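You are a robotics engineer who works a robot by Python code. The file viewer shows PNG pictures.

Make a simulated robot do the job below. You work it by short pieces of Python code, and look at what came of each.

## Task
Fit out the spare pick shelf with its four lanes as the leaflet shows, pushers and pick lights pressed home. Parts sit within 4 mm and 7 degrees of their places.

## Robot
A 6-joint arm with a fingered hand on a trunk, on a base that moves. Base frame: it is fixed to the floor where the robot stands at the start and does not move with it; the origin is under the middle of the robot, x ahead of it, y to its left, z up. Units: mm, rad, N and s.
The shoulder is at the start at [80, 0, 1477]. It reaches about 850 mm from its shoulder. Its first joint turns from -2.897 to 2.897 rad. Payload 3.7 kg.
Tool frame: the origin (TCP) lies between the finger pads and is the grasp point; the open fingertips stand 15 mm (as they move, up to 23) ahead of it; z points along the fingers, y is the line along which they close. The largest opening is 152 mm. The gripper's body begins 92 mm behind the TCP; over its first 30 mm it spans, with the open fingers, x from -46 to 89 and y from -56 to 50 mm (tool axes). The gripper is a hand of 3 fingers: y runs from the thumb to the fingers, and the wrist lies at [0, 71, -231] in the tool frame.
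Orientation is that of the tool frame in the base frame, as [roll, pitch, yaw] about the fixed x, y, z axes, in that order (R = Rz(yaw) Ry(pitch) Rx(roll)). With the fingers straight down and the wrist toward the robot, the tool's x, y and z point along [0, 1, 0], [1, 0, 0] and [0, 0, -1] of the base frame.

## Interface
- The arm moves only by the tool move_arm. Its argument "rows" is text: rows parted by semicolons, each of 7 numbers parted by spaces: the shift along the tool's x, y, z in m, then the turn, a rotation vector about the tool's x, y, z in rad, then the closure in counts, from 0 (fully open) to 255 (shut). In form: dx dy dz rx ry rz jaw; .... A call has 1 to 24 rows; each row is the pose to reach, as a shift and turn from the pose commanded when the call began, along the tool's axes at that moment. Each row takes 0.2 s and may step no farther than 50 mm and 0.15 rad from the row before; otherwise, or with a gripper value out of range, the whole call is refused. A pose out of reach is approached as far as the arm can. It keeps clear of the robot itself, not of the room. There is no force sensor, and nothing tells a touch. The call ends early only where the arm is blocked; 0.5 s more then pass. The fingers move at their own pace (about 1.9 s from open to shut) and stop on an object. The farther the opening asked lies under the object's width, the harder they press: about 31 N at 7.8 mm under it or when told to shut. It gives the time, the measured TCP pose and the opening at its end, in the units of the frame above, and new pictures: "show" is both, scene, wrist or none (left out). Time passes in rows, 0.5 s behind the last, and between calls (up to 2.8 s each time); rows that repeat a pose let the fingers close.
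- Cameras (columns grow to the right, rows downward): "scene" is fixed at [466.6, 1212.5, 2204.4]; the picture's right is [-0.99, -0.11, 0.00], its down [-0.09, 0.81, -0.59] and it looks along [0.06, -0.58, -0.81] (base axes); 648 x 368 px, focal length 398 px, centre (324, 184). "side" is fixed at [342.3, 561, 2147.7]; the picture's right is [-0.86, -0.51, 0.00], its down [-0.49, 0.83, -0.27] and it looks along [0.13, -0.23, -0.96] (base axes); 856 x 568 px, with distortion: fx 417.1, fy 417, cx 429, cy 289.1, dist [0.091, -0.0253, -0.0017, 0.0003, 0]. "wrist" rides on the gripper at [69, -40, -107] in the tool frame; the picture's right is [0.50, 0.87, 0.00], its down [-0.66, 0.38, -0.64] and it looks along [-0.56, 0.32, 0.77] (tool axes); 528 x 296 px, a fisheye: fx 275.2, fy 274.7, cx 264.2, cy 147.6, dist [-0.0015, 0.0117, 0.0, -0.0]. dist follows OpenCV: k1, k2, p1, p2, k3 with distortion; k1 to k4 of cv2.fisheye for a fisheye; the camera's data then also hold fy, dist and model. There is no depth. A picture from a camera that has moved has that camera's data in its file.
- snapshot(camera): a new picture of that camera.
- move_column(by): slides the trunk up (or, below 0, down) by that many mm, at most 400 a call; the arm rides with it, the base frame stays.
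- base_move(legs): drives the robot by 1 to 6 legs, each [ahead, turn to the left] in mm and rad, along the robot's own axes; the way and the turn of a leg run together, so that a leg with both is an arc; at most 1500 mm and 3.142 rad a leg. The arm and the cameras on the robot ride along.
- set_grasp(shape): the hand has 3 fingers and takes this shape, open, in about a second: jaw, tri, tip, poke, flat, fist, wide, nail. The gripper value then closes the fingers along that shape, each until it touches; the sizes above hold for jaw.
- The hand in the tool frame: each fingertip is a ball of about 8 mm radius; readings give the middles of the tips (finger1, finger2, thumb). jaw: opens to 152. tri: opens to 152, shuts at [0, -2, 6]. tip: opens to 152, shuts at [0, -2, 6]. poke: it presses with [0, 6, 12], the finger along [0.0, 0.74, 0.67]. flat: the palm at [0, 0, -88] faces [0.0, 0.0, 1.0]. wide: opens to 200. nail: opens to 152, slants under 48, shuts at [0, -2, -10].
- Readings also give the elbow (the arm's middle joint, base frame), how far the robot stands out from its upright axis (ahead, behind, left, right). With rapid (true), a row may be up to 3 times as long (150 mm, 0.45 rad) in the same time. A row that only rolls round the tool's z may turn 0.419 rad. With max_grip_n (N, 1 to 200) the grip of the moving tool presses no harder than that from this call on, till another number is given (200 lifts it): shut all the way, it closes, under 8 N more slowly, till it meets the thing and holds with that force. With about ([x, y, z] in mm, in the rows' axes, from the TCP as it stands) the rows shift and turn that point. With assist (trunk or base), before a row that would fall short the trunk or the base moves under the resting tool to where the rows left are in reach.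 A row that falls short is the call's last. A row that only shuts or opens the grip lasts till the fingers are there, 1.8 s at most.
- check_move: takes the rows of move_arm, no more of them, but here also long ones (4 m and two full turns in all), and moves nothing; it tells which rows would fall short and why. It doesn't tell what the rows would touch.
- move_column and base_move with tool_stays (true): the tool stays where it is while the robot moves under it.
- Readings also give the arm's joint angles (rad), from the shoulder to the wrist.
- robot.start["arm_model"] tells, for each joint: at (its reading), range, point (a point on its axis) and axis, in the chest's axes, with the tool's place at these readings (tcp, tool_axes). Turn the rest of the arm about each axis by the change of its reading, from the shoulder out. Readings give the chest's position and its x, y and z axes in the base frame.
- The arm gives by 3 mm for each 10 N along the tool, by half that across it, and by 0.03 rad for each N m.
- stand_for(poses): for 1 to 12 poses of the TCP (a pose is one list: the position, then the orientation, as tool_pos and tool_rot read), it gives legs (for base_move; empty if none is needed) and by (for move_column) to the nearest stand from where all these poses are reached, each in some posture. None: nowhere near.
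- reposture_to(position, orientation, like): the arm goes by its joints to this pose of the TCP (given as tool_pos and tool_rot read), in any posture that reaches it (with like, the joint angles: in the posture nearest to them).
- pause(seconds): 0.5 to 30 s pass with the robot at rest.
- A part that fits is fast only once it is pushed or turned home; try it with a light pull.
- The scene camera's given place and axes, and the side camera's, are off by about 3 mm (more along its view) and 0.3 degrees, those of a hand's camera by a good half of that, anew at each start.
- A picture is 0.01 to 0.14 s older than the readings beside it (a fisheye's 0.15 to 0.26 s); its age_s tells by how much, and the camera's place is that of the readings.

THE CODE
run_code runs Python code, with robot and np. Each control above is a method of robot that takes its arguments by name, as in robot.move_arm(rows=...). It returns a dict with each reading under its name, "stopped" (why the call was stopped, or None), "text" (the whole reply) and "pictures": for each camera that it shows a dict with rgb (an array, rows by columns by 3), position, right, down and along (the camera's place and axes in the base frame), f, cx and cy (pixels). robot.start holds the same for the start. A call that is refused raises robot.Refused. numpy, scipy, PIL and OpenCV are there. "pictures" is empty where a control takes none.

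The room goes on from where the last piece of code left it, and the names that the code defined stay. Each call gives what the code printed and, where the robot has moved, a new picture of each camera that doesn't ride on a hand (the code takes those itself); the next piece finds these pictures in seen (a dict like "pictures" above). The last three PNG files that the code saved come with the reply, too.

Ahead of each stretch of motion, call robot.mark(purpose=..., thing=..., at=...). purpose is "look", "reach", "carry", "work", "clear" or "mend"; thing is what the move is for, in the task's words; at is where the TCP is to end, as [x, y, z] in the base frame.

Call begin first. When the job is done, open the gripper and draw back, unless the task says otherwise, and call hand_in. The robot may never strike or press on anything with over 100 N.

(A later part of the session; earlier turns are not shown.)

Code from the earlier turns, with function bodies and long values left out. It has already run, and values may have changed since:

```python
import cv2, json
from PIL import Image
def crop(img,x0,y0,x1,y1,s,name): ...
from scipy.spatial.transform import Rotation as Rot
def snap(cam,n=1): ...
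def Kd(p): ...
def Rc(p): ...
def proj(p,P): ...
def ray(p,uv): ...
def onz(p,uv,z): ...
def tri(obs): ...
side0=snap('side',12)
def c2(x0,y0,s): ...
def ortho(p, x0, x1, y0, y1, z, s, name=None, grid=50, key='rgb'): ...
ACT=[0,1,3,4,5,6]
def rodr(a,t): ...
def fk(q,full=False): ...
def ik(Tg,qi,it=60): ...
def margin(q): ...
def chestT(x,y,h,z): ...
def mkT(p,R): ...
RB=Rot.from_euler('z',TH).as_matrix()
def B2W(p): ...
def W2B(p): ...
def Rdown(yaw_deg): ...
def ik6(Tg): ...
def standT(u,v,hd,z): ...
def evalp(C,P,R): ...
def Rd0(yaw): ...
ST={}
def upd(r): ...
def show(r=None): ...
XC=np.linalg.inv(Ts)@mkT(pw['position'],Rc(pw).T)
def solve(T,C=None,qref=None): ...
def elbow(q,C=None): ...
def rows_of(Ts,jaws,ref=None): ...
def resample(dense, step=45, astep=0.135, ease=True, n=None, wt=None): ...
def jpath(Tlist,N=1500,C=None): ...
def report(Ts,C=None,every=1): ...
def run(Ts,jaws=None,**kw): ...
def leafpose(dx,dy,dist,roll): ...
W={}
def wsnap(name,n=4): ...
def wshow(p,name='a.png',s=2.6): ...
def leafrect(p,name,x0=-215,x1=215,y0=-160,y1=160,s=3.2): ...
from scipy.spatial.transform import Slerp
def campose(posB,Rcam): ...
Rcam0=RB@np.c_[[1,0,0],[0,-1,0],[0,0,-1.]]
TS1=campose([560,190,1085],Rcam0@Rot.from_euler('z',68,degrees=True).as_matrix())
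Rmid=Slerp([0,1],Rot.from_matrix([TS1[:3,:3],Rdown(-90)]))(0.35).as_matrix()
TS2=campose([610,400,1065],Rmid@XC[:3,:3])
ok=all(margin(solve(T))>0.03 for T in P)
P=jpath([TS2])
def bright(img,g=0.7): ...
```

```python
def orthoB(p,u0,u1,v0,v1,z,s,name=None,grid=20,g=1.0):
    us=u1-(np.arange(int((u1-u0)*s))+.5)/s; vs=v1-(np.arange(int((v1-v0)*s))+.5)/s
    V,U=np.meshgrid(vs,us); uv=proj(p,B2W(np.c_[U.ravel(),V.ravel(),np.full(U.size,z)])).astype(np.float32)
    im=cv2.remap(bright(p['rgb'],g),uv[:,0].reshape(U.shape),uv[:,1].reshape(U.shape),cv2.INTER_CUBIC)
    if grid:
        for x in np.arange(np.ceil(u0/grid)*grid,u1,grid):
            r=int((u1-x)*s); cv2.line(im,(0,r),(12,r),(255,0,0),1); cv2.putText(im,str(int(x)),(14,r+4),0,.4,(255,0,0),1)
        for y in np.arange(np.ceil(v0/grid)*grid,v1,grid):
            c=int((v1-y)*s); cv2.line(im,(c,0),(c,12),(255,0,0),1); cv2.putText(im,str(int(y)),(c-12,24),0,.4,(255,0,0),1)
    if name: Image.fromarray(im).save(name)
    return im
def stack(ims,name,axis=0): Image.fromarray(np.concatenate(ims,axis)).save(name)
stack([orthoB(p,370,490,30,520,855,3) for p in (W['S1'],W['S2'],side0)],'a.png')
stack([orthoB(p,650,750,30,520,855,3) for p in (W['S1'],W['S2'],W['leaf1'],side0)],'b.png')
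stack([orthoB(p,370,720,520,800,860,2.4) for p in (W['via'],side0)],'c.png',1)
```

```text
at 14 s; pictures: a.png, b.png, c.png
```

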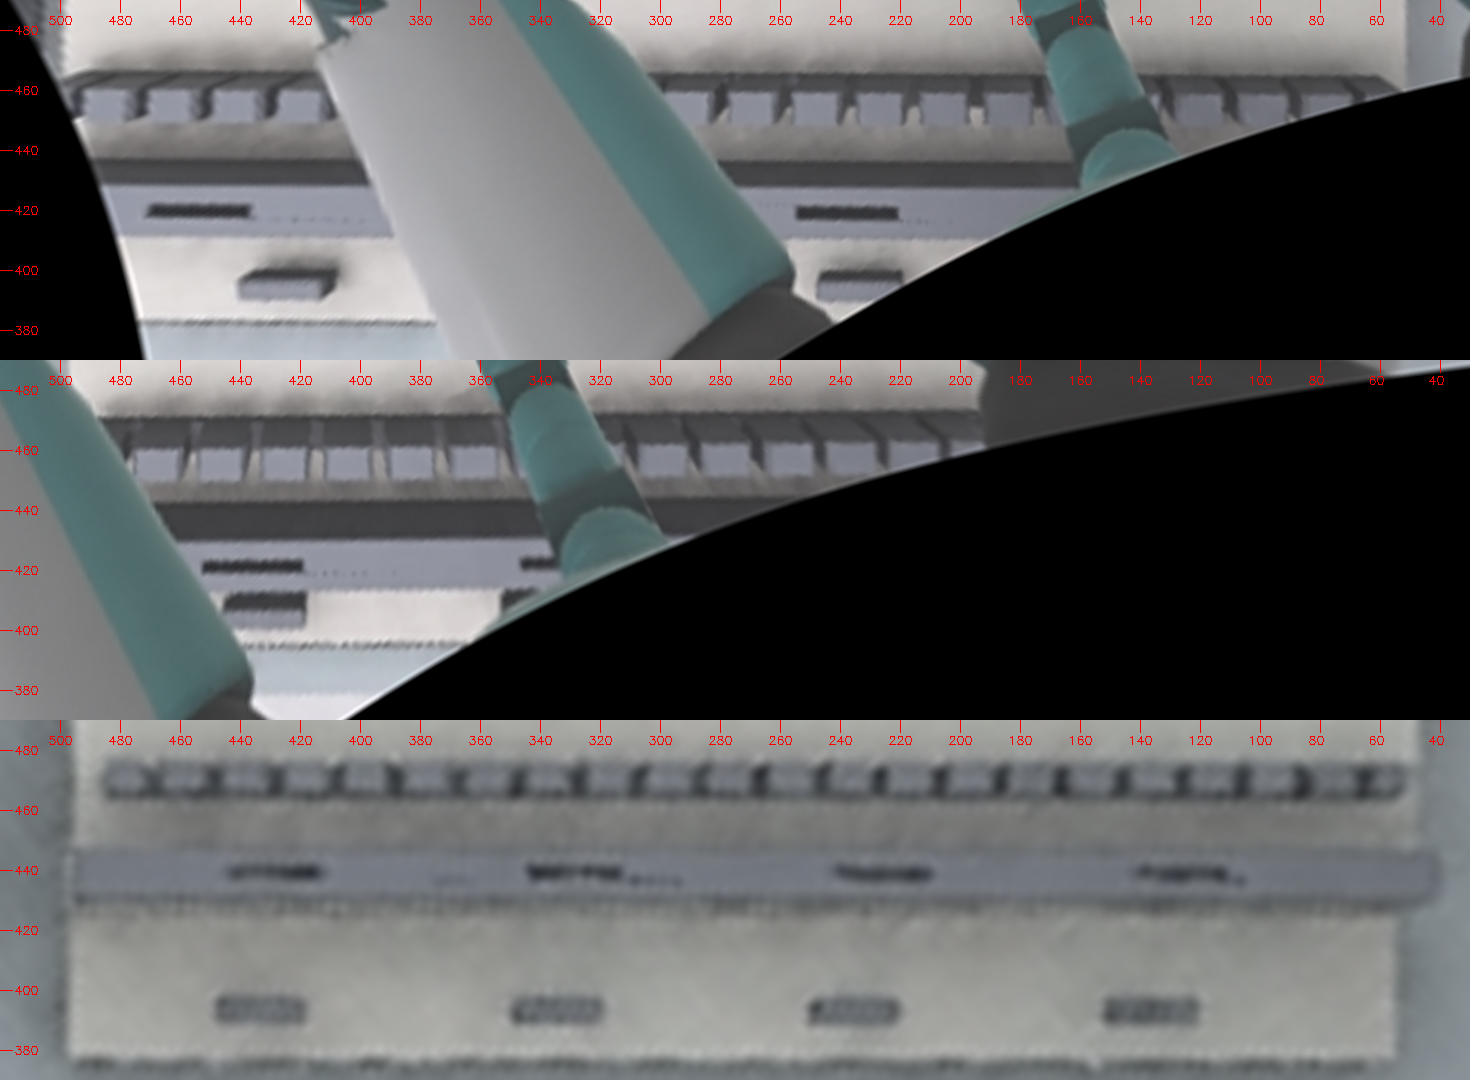

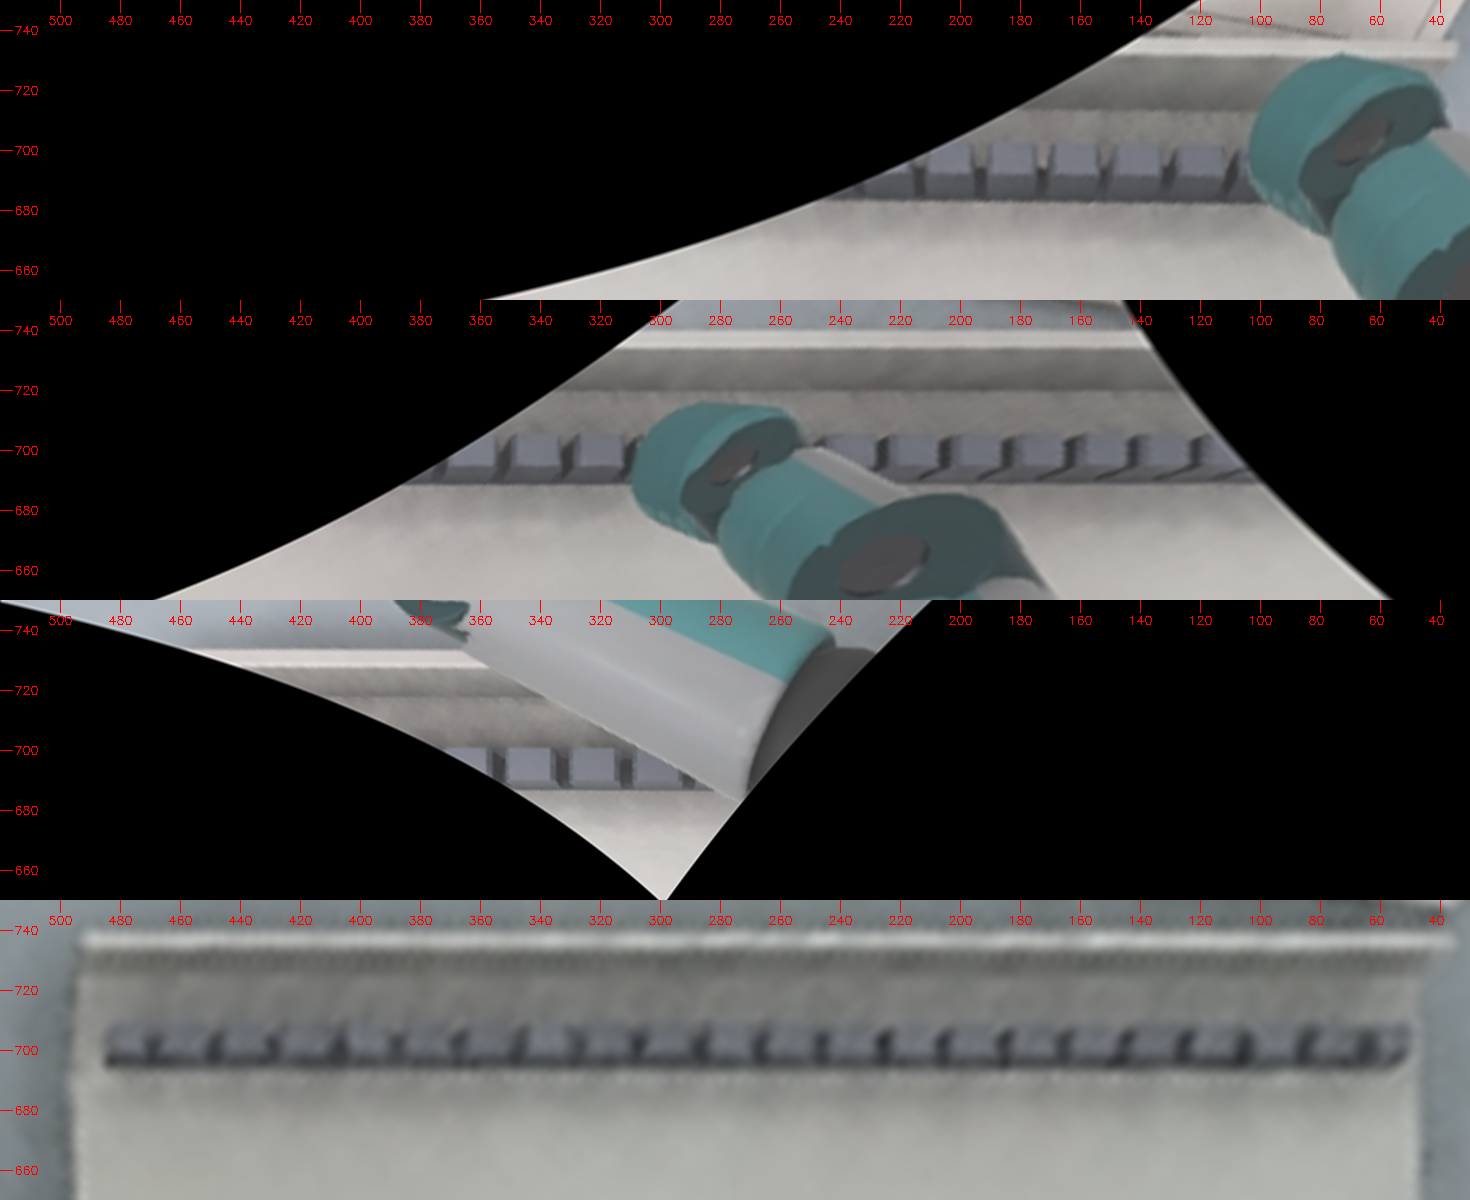

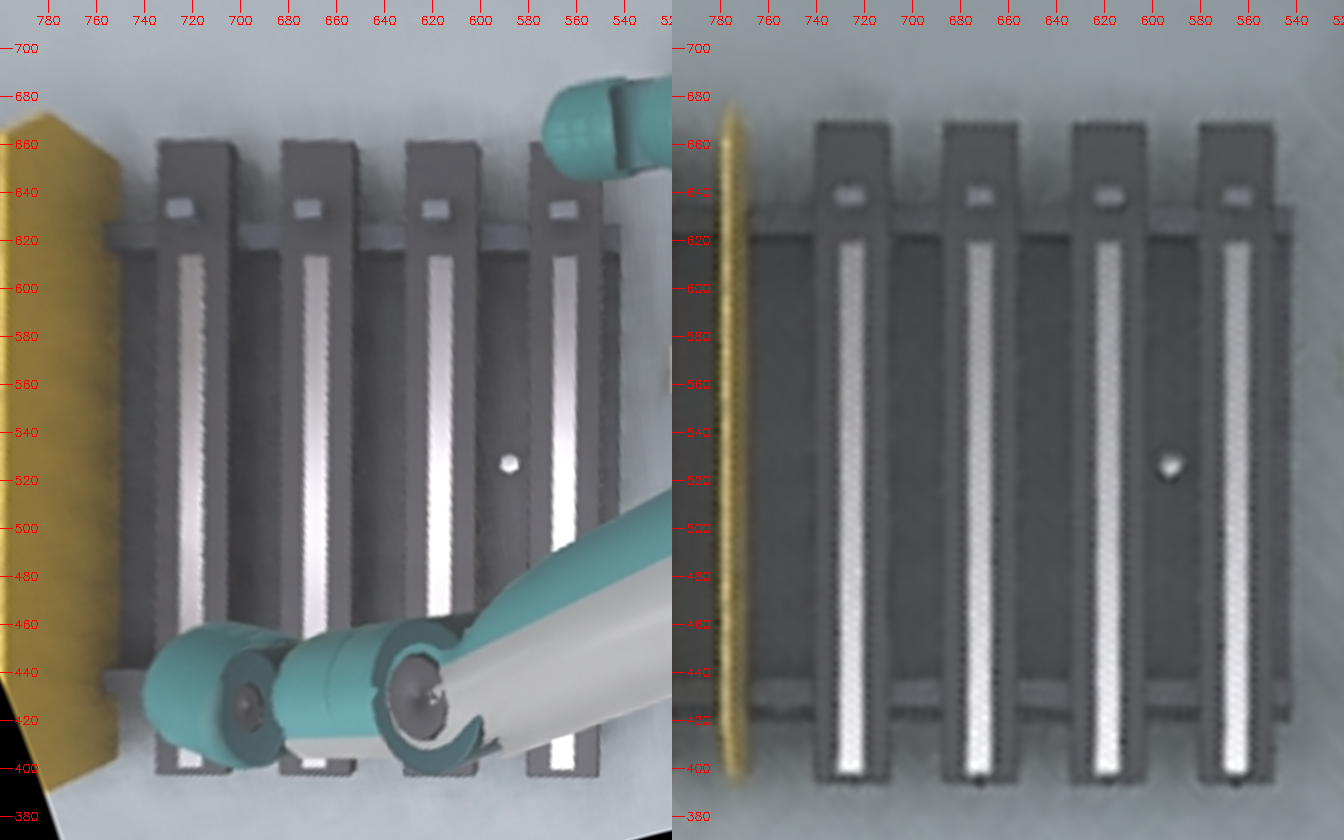

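```python
from scipy.ndimage import map_coordinates, gaussian_filter
from scipy.optimize import least_squares
def polymask(polys,s=2.6,dil=3):
    m=np.zeros((296,528),np.uint8)
    for pl in polys: cv2.fillPoly(m,[(np.array(pl)/s).round().astype(np.int32)],1)
    return cv2.dilate(m,np.ones((2*dil+1,2*dil+1),np.uint8))>0
MOPEN=polymask([[(185,150),(230,90),(275,78),(318,100),(328,145),(283,215),(258,385),(300,480),(340,620),(378,715),(400,769),(160,769),(125,620),(108,375),(115,290),(150,262),(185,185)],
 [(1050,130),(1075,88),(1115,80),(1165,105),(1192,150),(1230,262),(1268,300),(1265,400),(1240,650),(1210,769),(985,769),(1015,705),(1060,560),(1120,365),(1095,220)],
 [(645,590),(660,555),(690,545),(722,565),(730,610),(737,760),(830,769),(550,769),(640,760)]])
def tealmask(p,dil=4):
    a=p['rgb'].astype(float); m=((a[...,1]-a[...,0])>14)&((a[...,2]-a[...,0])>12)&(np.abs(a[...,2]-a[...,1])<0.35*(a[...,1]-a[...,0])+2)
    m=cv2.morphologyEx(m.astype(np.uint8),cv2.MORPH_OPEN,np.ones((3,3),np.uint8))
    return cv2.dilate(m,np.ones((2*dil+1,2*dil+1),np.uint8))>0
for k in W: W[k]['mask']=MOPEN
def camT(p): return mkT(p['position'],Rc(p).T)
def withT(p,T):
    q=dict(p); q['position']=T[:3,3]; q['right'],q['down'],q['along']=T[:3,:3].T; return q
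def dT(x): return mkT(x[:3],Rot.from_rotvec(np.array(x[3:6])/1000).as_matrix())
def projC(p,C):
    K,d=Kd(p)
    if p.get('model')=='fisheye':
        r=np.hypot(C[:,0],C[:,1])+1e-12; th=np.arctan2(r,C[:,2]); t2=th*th
        td=th*(1+d[0]*t2+d[1]*t2*t2)
        return np.c_[K[0,0]*td*C[:,0]/r+K[0,2],K[1,1]*td*C[:,1]/r+K[1,2]]
    x=C[:,0]/C[:,2]; y=C[:,1]/C[:,2]; r2=x*x+y*y; g=1+d[0]*r2+d[1]*r2**2+d[4]*r2**3
    return np.c_[K[0,0]*(x*g+2*d[2]*x*y+d[3]*(r2+2*x*x))+K[0,2],K[1,1]*(y*g+d[2]*(r2+2*y*y)+2*d[3]*x*y)+K[1,2]]
def pj(p,Tc,P): return projC(p,(P-Tc[:3,3])@Tc[:3,:3])
def xf(T,P): return np.asarray(P,float)@T[:3,:3].T+T[:3,3]
def objT(u,v,z,yaw,rx=0,ry=0): return mkT(B2W([u,v,z]),RB@Rot.from_euler('ZYX',[yaw/1000,ry/1000,rx/1000]).as_matrix())
# an object: edges (n,3,3): p0,p1,direction to the brighter side (0 = either); boxes (m,2,3)
def rect(u0,u1,v0,v1,z,sg=1,sides='abcd'):
    E=[]
    if 'a' in sides: E.append([(u0,v0,z),(u0,v1,z),(sg,0,0)])
    if 'b' in sides: E.append([(u1,v0,z),(u1,v1,z),(-sg,0,0)])
    if 'c' in sides: E.append([(u0,v0,z),(u1,v0,z),(0,sg,0)])
    if 'd' in sides: E.append([(u0,v1,z),(u1,v1,z),(0,-sg,0)])
    return E
LANES=[160,60,-40,-140]; DIVS=[200,120,0,-80,-200]
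def shelf_model(m):
    E=[];Bx=[]
    for sg in(-1,1):
        u0=sg*m['cu']-m['cw']/2;u1=u0+m['cw']
        for k in range(20):
            v=-190+20*k
            E+=rect(u0,u1,v-m['tw']/2,v+m['tw']/2,m['ch'],1,'cd'+('b' if sg<0 else 'a'))
            E+=rect(u0,u1,v-m['tw']/2,v+m['tw']/2,m['ch'],0,'a' if sg<0 else 'b')
            Bx.append([(u0,v-m['tw']/2,0),(u1,v+m['tw']/2,m['ch'])])
        E.append([(u1 if sg<0 else u0,-205,0),(u1 if sg<0 else u0,205,0),(-sg,0,0)])
    hw=m['hw']
    E+=rect(m['r0'],m['r1'],-hw,hw,m['rh'],1,'b')+rect(m['r0'],m['r1'],-hw,hw,m['rh'],0,'a'); Bx.append([(m['r0'],-hw,0),(m['r1'],hw,m['rh'])])
    E.append([(m['r1'],-hw,0),(m['r1'],hw,0),(1,0,0)]); E.append([(m['r0'],-hw,0),(m['r0'],hw,0),(-1,0,0)])
    for v in LANES:
        E+=rect(m['su']-m['sw']/2,m['su']+m['sw']/2,v-m['sl']/2,v+m['sl']/2,m['rh'],-1)
        a,b,c,d=m['lu']-m['lw']/2,m['lu']+m['lw']/2,v-m['ll']/2,v+m['ll']/2
        E+=rect(a,b,c,d,m['lh'],0)+rect(a,b,c,d,0,-1); Bx.append([(a,c,0),(b,d,m['lh'])])
    E+=rect(m['b0'],m['b1'],-hw,hw,m['bh'],1); Bx.append([(m['b0'],-hw,0),(m['b1'],hw,m['bh'])])
    E.append([(m['b0'],-hw,0),(m['b0'],hw,0),(-1,0,0)])
    E+=rect(m['pf'],m['b0'],-hw,hw,0,1,'acd')
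    return np.array(E,float),np.array(Bx,float)
def occluded(o,P,Bx,eps=0.25):
    if len(Bx)==0: return np.zeros(len(P),bool)
    D=P-o; D=np.where(np.abs(D)<1e-9,1e-9,D)
    lo=(Bx[None,:,0]+eps-o)/D[:,None]; hi=(Bx[None,:,1]-eps-o)/D[:,None]
    t0=np.minimum(lo,hi).max(2); t1=np.maximum(lo,hi).min(2)
    return ((t0<t1)&(t0<1)&(t1>0)).any(1)
def samples(p,Tc,objs,sp=3.0,endpx=1.5):
    # objs: list of (T,E,Bx); returns per object (edge index, t, uv, normal, polarity)
    out=[]; H,Wd=p['rgb'].shape[:2]
    for T,E,Bx in objs:
        if len(E)==0: out.append(None); continue
        A=xf(T,E[:,0]);Bq=xf(T,E[:,1]); L=np.linalg.norm(Bq-A,axis=1); ei=[];tt=[]
        dist=np.minimum(np.linalg.norm((A+Bq)/2-Tc[:3,3],axis=1),np.minimum(np.linalg.norm(A-Tc[:3,3],axis=1),np.linalg.norm(Bq-Tc[:3,3],axis=1)))
        for i in range(len(E)):
            lp=L[i]*p['f']/dist[i]
            if lp<2*endpx+.5: continue
            n=max(1,int((lp-2*endpx)/sp)); e=endpx/lp
            t=e+(1-2*e)*(np.arange(n)+.5)/n; ei+= [i]*n; tt+=list(t)
        ei=np.array(ei,int);tt=np.array(tt)
        if len(ei)==0: out.append(None); continue
        P=A[ei]+(Bq-A)[ei]*tt[:,None]
        uv=pj(p,Tc,P); ok=(uv[:,0]>3)&(uv[:,0]<Wd-4)&(uv[:,1]>3)&(uv[:,1]<H-4)&(((P-Tc[:3,3])@Tc[:3,2])>5)
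        ei,tt,P,uv=ei[ok],tt[ok],P[ok],uv[ok]
        ok=np.ones(len(P),bool)
        if p.get('mask') is not None: ok&=~p['mask'][uv[:,1].round().astype(int),uv[:,0].round().astype(int)]
        for T2,_,B2 in objs:
            Ti=np.linalg.inv(T2); ok&=~occluded(xf(Ti,Tc[:3,3]),xf(Ti,P),B2)
        ei,tt,P,uv=ei[ok],tt[ok],P[ok],uv[ok]
        tg=pj(p,Tc,P+(Bq-A)[ei]/L[ei,None]*.2)-uv; tg/=np.linalg.norm(tg,axis=1)[:,None]+1e-12; nr=np.c_[-tg[:,1],tg[:,0]]
        pol=np.sign(((pj(p,Tc,P+E[ei,2]@T[:3,:3].T*.2)-uv)*nr).sum(1))*(np.abs(E[ei,2]).sum(1)>0)
        out.append((ei,tt,uv,nr,pol))
    return out
def overlay(p,Tc,objs,box=None,s=2.6,name=None,g=0.85):
    H,Wd=p['rgb'].shape[:2]; x0,y0,x1,y1=box or(0,0,Wd,H)
    im=np.array(Image.fromarray(bright(p['rgb'],g)[y0:y1,x0:x1]).resize((int((x1-x0)*s),int((y1-y0)*s)),Image.BICUBIC))
    cols=[(255,0,0),(0,255,0),(255,0,255),(255,160,0),(0,0,255)]
    q=dict(p); 
    for k,S_ in enumerate(samples(q,Tc,objs,sp=max(.5,5/s),endpx=0.05)):
        if S_ is None: continue
        for u,v in S_[2]:
            X=int(round((u-x0+.5)*s-.5));Y=int(round((v-y0+.5)*s-.5))
            if 0<=X<im.shape[1]-1 and 0<=Y<im.shape[0]-1: im[Y:Y+2,X:X+2]=cols[k%5]
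    if name: Image.fromarray(im).save(name)
    return im
SM=dict(u=574.5,v=274,z=842,yaw=0,cu=114.5,cw=10,tw=14,ch=25,hw=225,r0=-152,r1=-136,rh=30.5,su=-144.5,sw=4,sl=31,lu=-186,lw=6,ll=28,lh=6,b0=146,b1=151,bh=35,pf=-202)
def shelf_obj(m): return (objT(m['u'],m['v'],m['z'],m['yaw']),*shelf_model(m))
overlay(W['S1'],camT(W['S1']),[shelf_obj(SM)],name='a.png'); overlay(W['S2'],camT(W['S2']),[shelf_obj(SM)],name='b.png');overlay(W['via'],camT(W['via']),[shelf_obj(SM)],name='c.png');
```

```text
at 14 s; pictures: a.png, b.png, c.png
```

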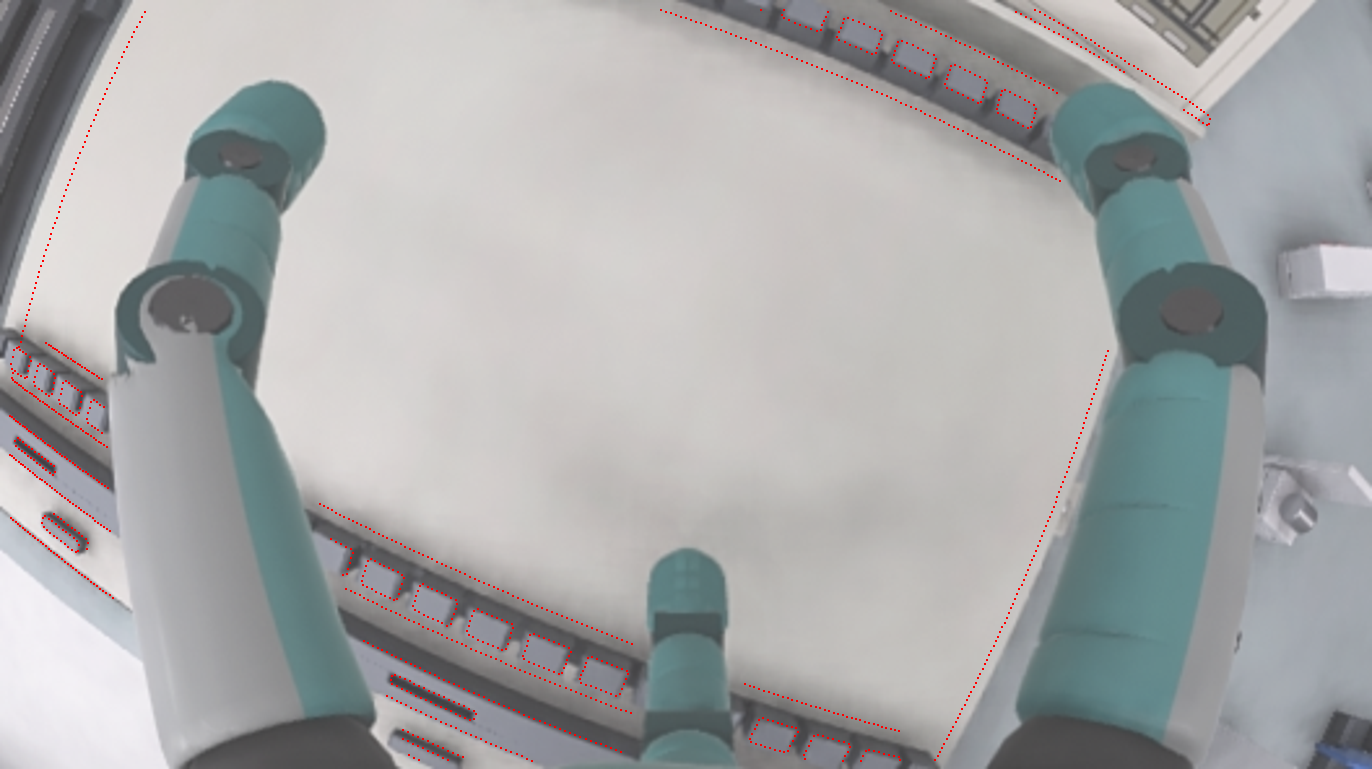

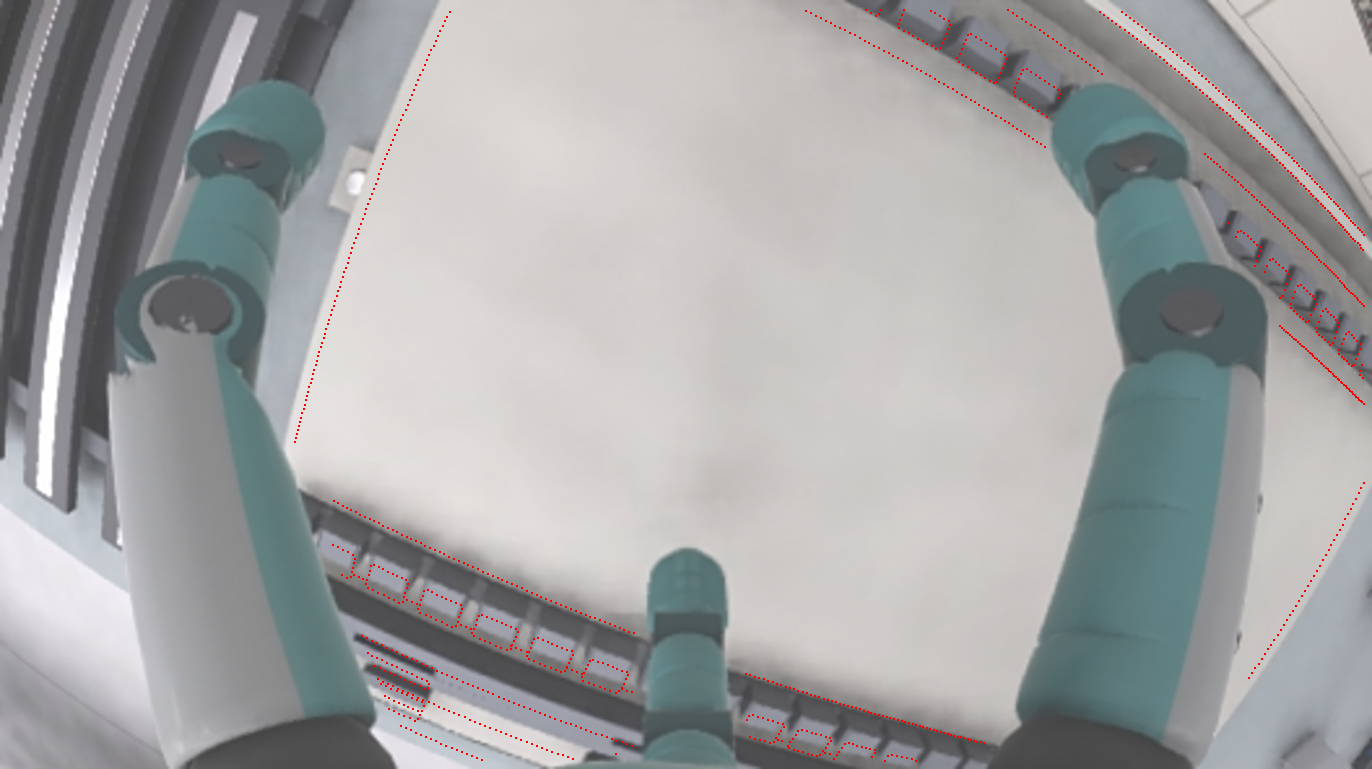

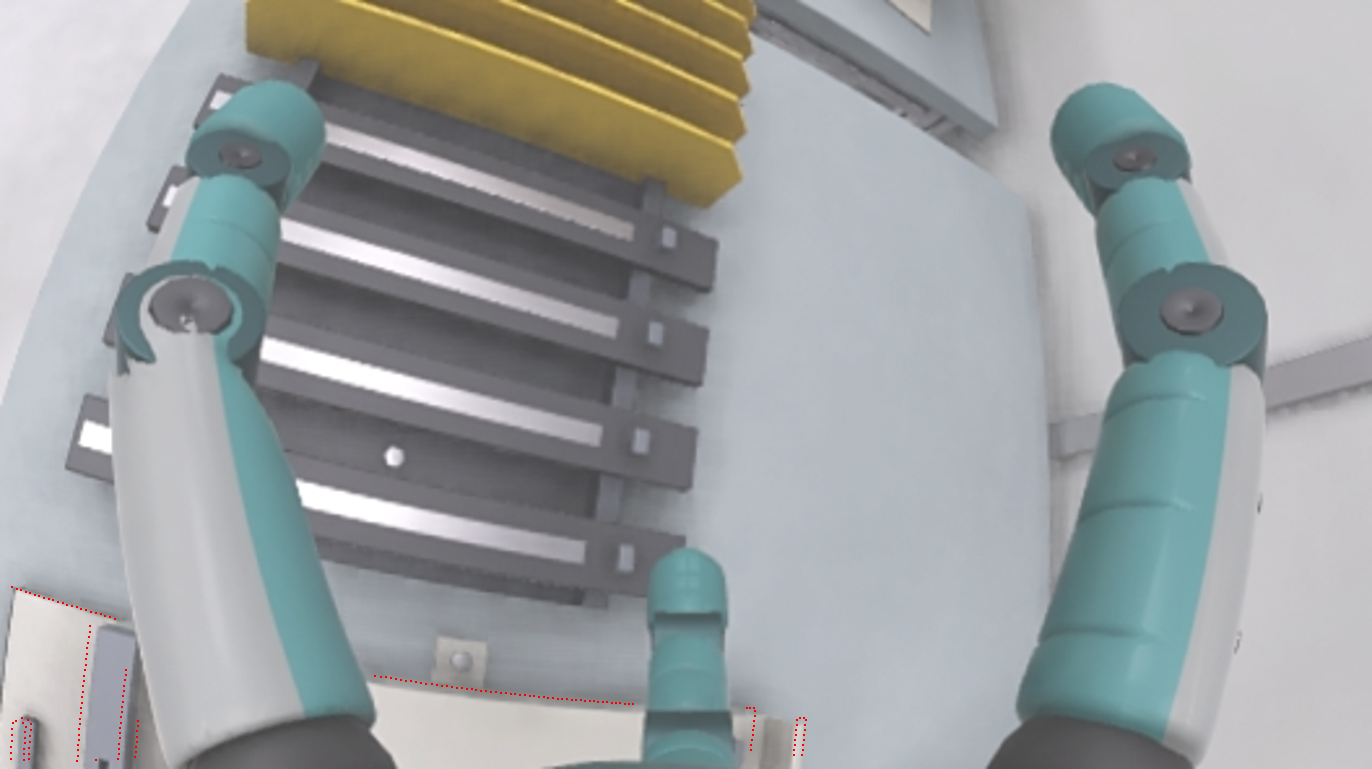

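```python
r=robot.snapshot(camera='wrist'); print({k:v for k,v in r.items() if k!='pictures'}); p=r['pictures']['wrist']; print(p['age_s'],p['position'],W['S2']['position'],W['S2']['age_s'])
wsnap('S2b',6); W['S2b']['mask']=MOPEN
overlay(W['S2b'],camT(W['S2b']),[shelf_obj(SM)],name='a.png')
d=np.abs(W['S2b']['f32']-W['S2']['f32']).mean(2); print(d.mean(),d.max())
Image.fromarray(np.clip(d*5,0,255).astype(np.uint8)).resize((1056,592)).save('b.png')
```

```text
{'stopped': None, 'text': 'taken', 'taken': ''}
0.196 [ 673.1  281.5 1064.9] [ 673.1  281.5 1064.9] 0.196
4.119075040950041 7.388888888888876
at 14 s; pictures: a.png, b.png
```

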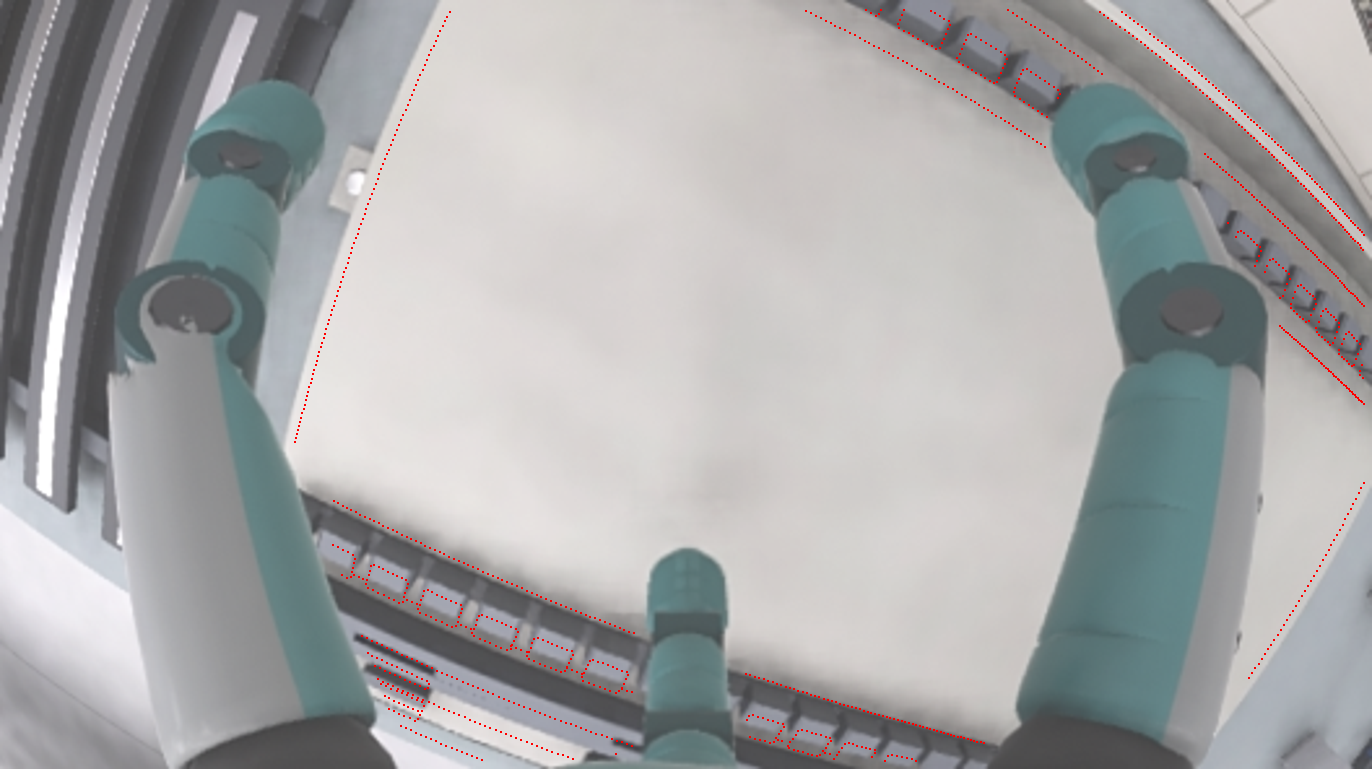

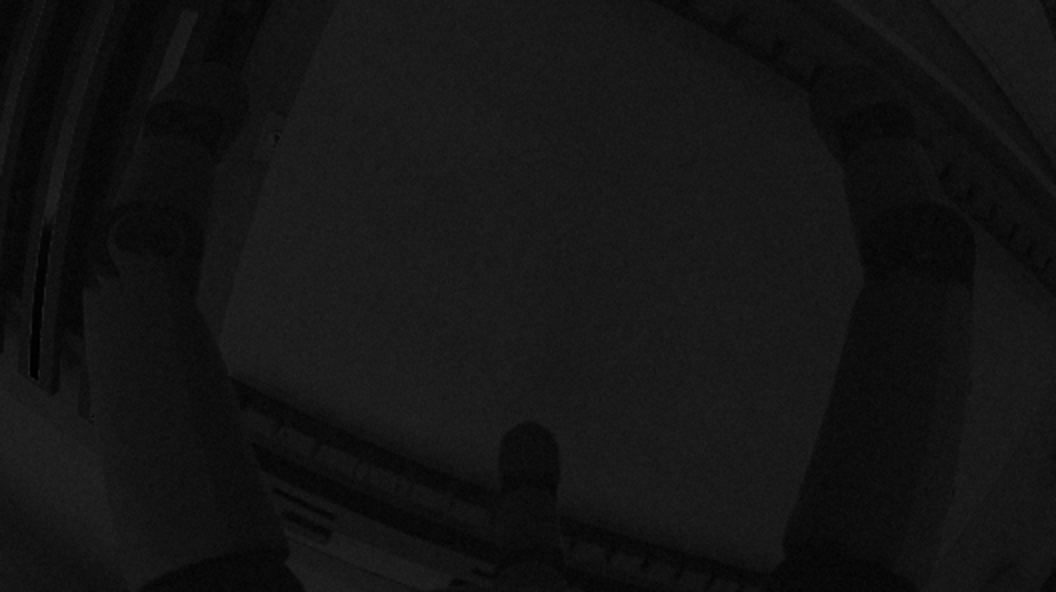

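```python
old=ST['r']; r=upd(robot.pause(seconds=0.5)); print(old['tool_pos'],old['tool_rot'],old['joint angles']); print(r['t'],r['tool_pos'],r['tool_rot'],r['joint angles'])
wsnap('S2c',6); W['S2c']['mask']=MOPEN; print(W['S2c']['position'],W['S2']['position'])
overlay(W['S2c'],camT(W['S2c']),[shelf_obj(SM)],name='a.png')
d=np.abs(W['S2c']['f32']-W['S2b']['f32']).mean(2); print(d.mean(),d.max())
Image.fromarray(np.clip(d*5,0,255).astype(np.uint8)).resize((1056,592)).save('b.png')
```

```text
[648.7, 272.6, 933.5] [-2.915, -0.399, -0.325] [0.527, -0.206, 0.0, 1.876, 0.764, -1.007, 1.681]
14.6 [648.9, 272.8, 933.5] [-2.914, -0.399, -0.325] [0.529, -0.206, 0.0, 1.874, 0.768, -1.007, 1.677]
[ 673.3  281.4 1064.8] [ 673.1  281.5 1064.9]
9.487841890185642 135.16666666666666
at 15 s; pictures: scene, side, a.png, b.png
```

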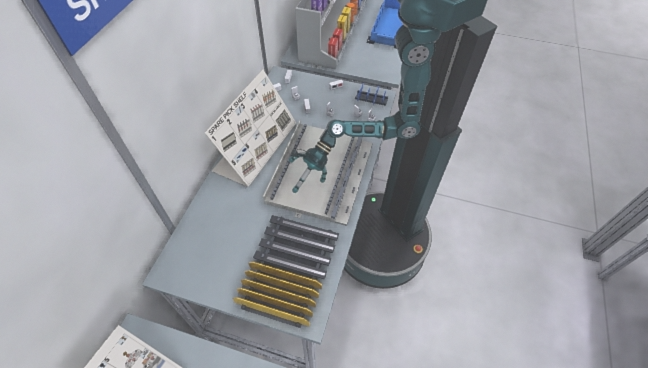

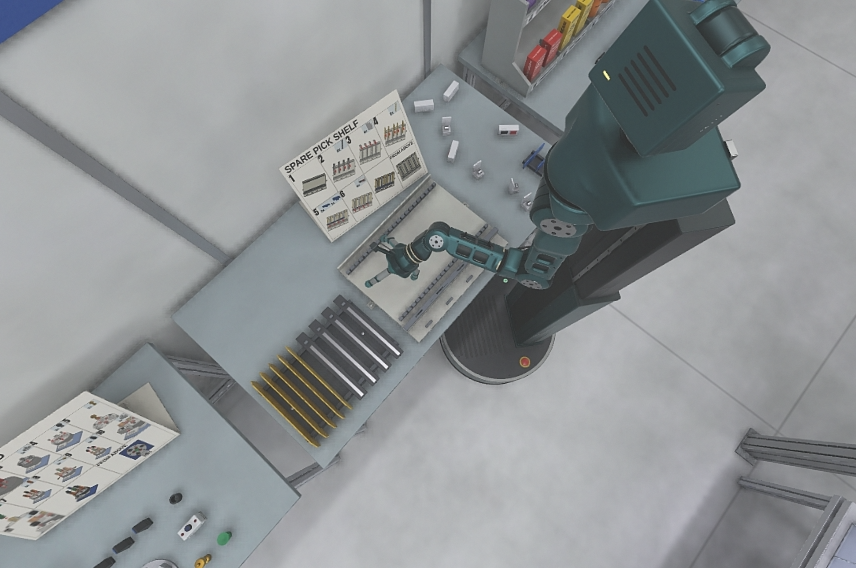

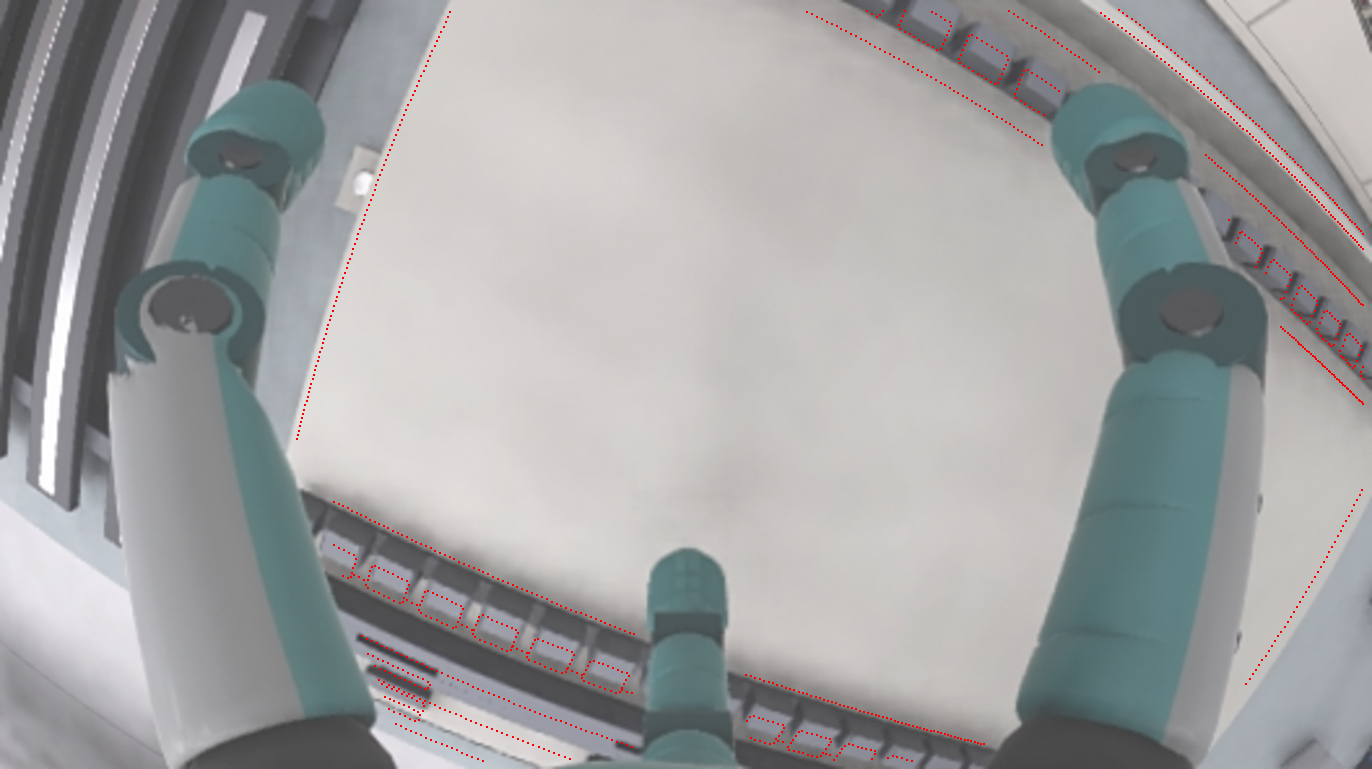

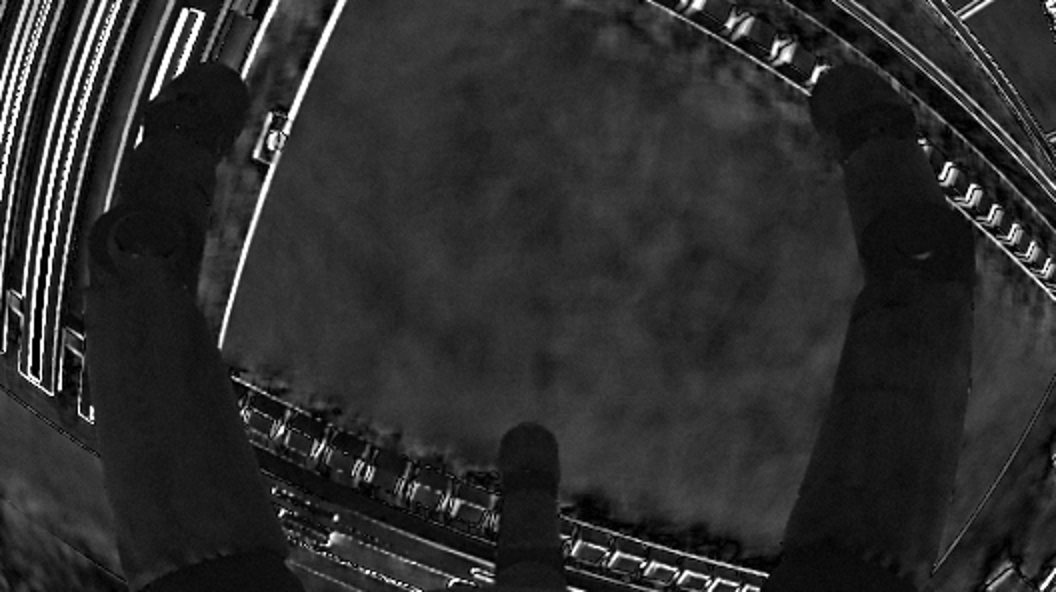

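```python
def gray(p):
    if 'gray' not in p: p['gray']=p.get('f32',p['rgb'].astype(float)).mean(2)
    return p['gray']
def measure(p,S_,R=3.0,thr=4.0,img=None):
    ei,tt,uv,nr,pol=S_
    if len(ei)==0: return np.zeros(0,bool),np.zeros((0,2)),np.zeros(0)
    G=gray(p) if img is None else img; ss=np.arange(-R-1,R+1.01,.25); tg=np.c_[nr[:,1],-nr[:,0]]; prof=0
    for o in(-1,0,1):
        Q=uv[:,None]+nr[:,None]*ss[None,:,None]+tg[:,None]*o*.8
        prof=prof+map_coordinates(G,[Q[...,1],Q[...,0]],order=1,mode='nearest')/3
    g=(prof[:,4:]-prof[:,:-4]); s2=ss[2:-2]
    gs=np.where(pol[:,None]!=0,g*pol[:,None],np.abs(g))
    pk=np.zeros_like(gs,bool); pk[:,1:-1]=(gs[:,1:-1]>=gs[:,:-2])&(gs[:,1:-1]>gs[:,2:])&(gs[:,1:-1]>thr)
    sc_=np.where(pk,np.sqrt(np.abs(gs))*np.exp(-.5*(s2/(R*.7))**2),0); j=sc_.argmax(1); ok=sc_.max(1)>0
    n=np.arange(len(j)); gm=gs[n,j]
    wgt=np.clip(gs-.45*gm[:,None],0,None)*(np.abs(s2[None]-s2[j][:,None])<=1.3)
    off=(wgt*s2).sum(1)/(wgt.sum(1)+1e-9)
    return ok,uv+nr*off[:,None],np.clip(gm/15,.3,1)
HE=np.zeros(6)
XN=mkT([69.3,-40.,-107.],np.array([[.5,.8660,0],[-.6634,.3830,-.6428],[-.5567,.3214,.7660]]).T); XN[:3,:3]=Rot.from_matrix(XN[:3,:3]).as_matrix()
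def tool_est(p):
    # mean of the two independent readings of the tool pose
    T1=p['T']; T2=camT(p)@np.linalg.inv(XN); D=np.linalg.inv(T1)@T2
    return T1@mkT(D[:3,3]/2,Rot.from_rotvec(Rot.from_matrix(D[:3,:3]).as_rotvec()/2).as_matrix())
def fit(views,par,sig,build,Rs=(5,3,2,1.5),sp=3.0,verbose=True,thr=4.0,pxs=0.6):
    # views: list of (name,p,(st,sr)); par: dict; sig: dict of free names -> prior sigma; build(par,name)-> objs
    par=dict(par); names=list(sig); x0=np.array([par[k] for k in names],float); sg=np.array([sig[k] for k in names],float)
    nv=len(views); x=np.r_[x0,np.zeros(6*nv)]; xp=x.copy(); sall=np.r_[sg,np.concatenate([[v[2][0]]*3+[v[2][1]]*3 for v in views])]
    for i,v in enumerate(views):
        if len(v)>3: x[len(names)+6*i:len(names)+6*i+6]=v[3]
    def unpack(x):
        m=dict(par); m.update(zip(names,x[:len(names)])); he=np.array([m.get('he%d'%i,HE[i]) for i in range(6)]); Tc=[];Tt=[]
        for i,v in enumerate(views):
            p=v[1]; d=dT(x[len(names)+6*i:len(names)+6*i+6])
            if 'T' in p: t=tool_est(p)@d; Tt.append(t); Tc.append(t@XN@dT(he))
            else: Tt.append(None); Tc.append(camT(p)@d)
        return m,Tc,Tt
    for R in Rs:
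        m,Tc,Tt=unpack(x); obs=[]
        for i,v in enumerate(views):
            objs=build(m,v[0],Tt[i]); o=[]
            for k,S_ in enumerate(samples(v[1],Tc[i],objs,sp=sp)):
                if S_ is None or len(S_[0])==0: continue
                ok,q,w=measure(v[1],S_,R,thr); 
                cnt=np.bincount(S_[0][ok],minlength=S_[0].max()+1)[S_[0][ok]]
                o.append((k,S_[0][ok],S_[1][ok],q[ok],S_[3][ok],w[ok]/np.sqrt(np.maximum(1,cnt/8))))
            obs.append(o)
        def res(x,vs=None):
            m,Tc,Tt=unpack(x); out=[]
            for i,v in enumerate(views):
                if vs is not None and i!=vs: out.append(None); continue
                objs=build(m,v[0],Tt[i]); rr=[np.zeros(0)]
                for k,ei,tt,q,nr,w in obs[i]:
                    T,E,_=objs[k]; P=xf(T,E[ei,0]+(E[ei,1]-E[ei,0])*tt[:,None]); rr.append(((pj(v[1],Tc[i],P)-q)*nr).sum(1))
                out.append(np.concatenate(rr))
            return out
        ww=np.concatenate([o[5] for ob in obs for o in ob])
        rl=res(x); r0=np.concatenate(rl); J=np.zeros((len(r0),len(x))); offs=np.r_[0,np.cumsum([len(a) for a in rl])]
        for j in range(len(x)):
            xx=x.copy(); xx[j]+=.02
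            if j<len(names): J[:,j]=(np.concatenate(res(xx))-r0)/.02
            else:
                i=(j-len(names))//6; J[offs[i]:offs[i+1],j]=(res(xx,i)[i]-rl[i])/.02
        dx=np.zeros(len(x))
        for it in range(12):
            r=r0+J@dx; c=max(.35,R*.3); w=ww**2/(1+(r/c)**2)/pxs**2
            Hh=J.T@(J*w[:,None])+np.diag(1/sall**2); dx=np.linalg.solve(Hh,-J.T@(w*r0)-(x-xp)/sall**2)
        x=x+dx
    m,Tc,Tt=unpack(x); sd=np.sqrt(np.diag(np.linalg.inv(Hh))); rl=res(x)
    if verbose:
        print(' '.join('%s=%.2f(%.2f)'%(k,x[i],sd[i]) for i,k in enumerate(names)))
        for i,v in enumerate(views): print('  ',v[0],'n',len(rl[i]),'med %.2f'%(np.median(np.abs(rl[i])) if len(rl[i]) else 0),'corr',x[len(names)+6*i:len(names)+6*i+6].round(1))
    return dict(m=m,Tc={v[0]:Tc[i] for i,v in enumerate(views)},Tt={v[0]:Tt[i] for i,v in enumerate(views)},corr={v[0]:x[len(names)+6*i:len(names)+6*i+6] for i,v in enumerate(views)},sd=dict(zip(names,sd)))
SM.update(u=578,z=847.5,ch=19.5,rh=25,hw=227,lh=6,lu=-181,pf=-198,b0=145,b1=150,bh=30)
bs=lambda m,n,Tt:[shelf_obj(m)]
sig={k:4 for k in SM}; sig['yaw']=10
F=fit([('S2c',W['S2c'],(.5,1.5)),('S1',W['S1'],(3,8),[0,0,0,0,0,0])],SM,sig,bs,Rs=(7,6,5,4,3,2,1.5))
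for n,f in(('S2c','a.png'),('S1','b.png')): overlay(W[n],F['Tc'][n],bs(F['m'],n,None),name=f)
```

```text
u=578.70(0.54) v=271.79(0.51) z=850.46(0.61) yaw=-2.59(1.58) cu=115.43(0.17) cw=10.25(0.14) tw=13.29(0.16) ch=15.96(0.24) hw=224.69(0.30) r0=-155.52(0.39) r1=-139.54(0.28) rh=16.26(0.34) su=-147.43(0.34) sw=4.05(0.21) sl=31.49(0.60) lu=-177.80(0.36) lw=3.84(0.25) ll=28.00(4.00) lh=0.11(0.35) b0=141.94(0.31) b1=147.27(0.41) bh=24.83(0.38) pf=-192.75(0.48)
   S2c n 697 med 0.08 corr [-0.1 -0.  -0.  -1.3  0.  -0.3]
   S1 n 679 med 0.07 corr [ 1.4  1.   2.5  1.7 10.7 -9.3]
at 15 s; pictures: a.png, b.png
```

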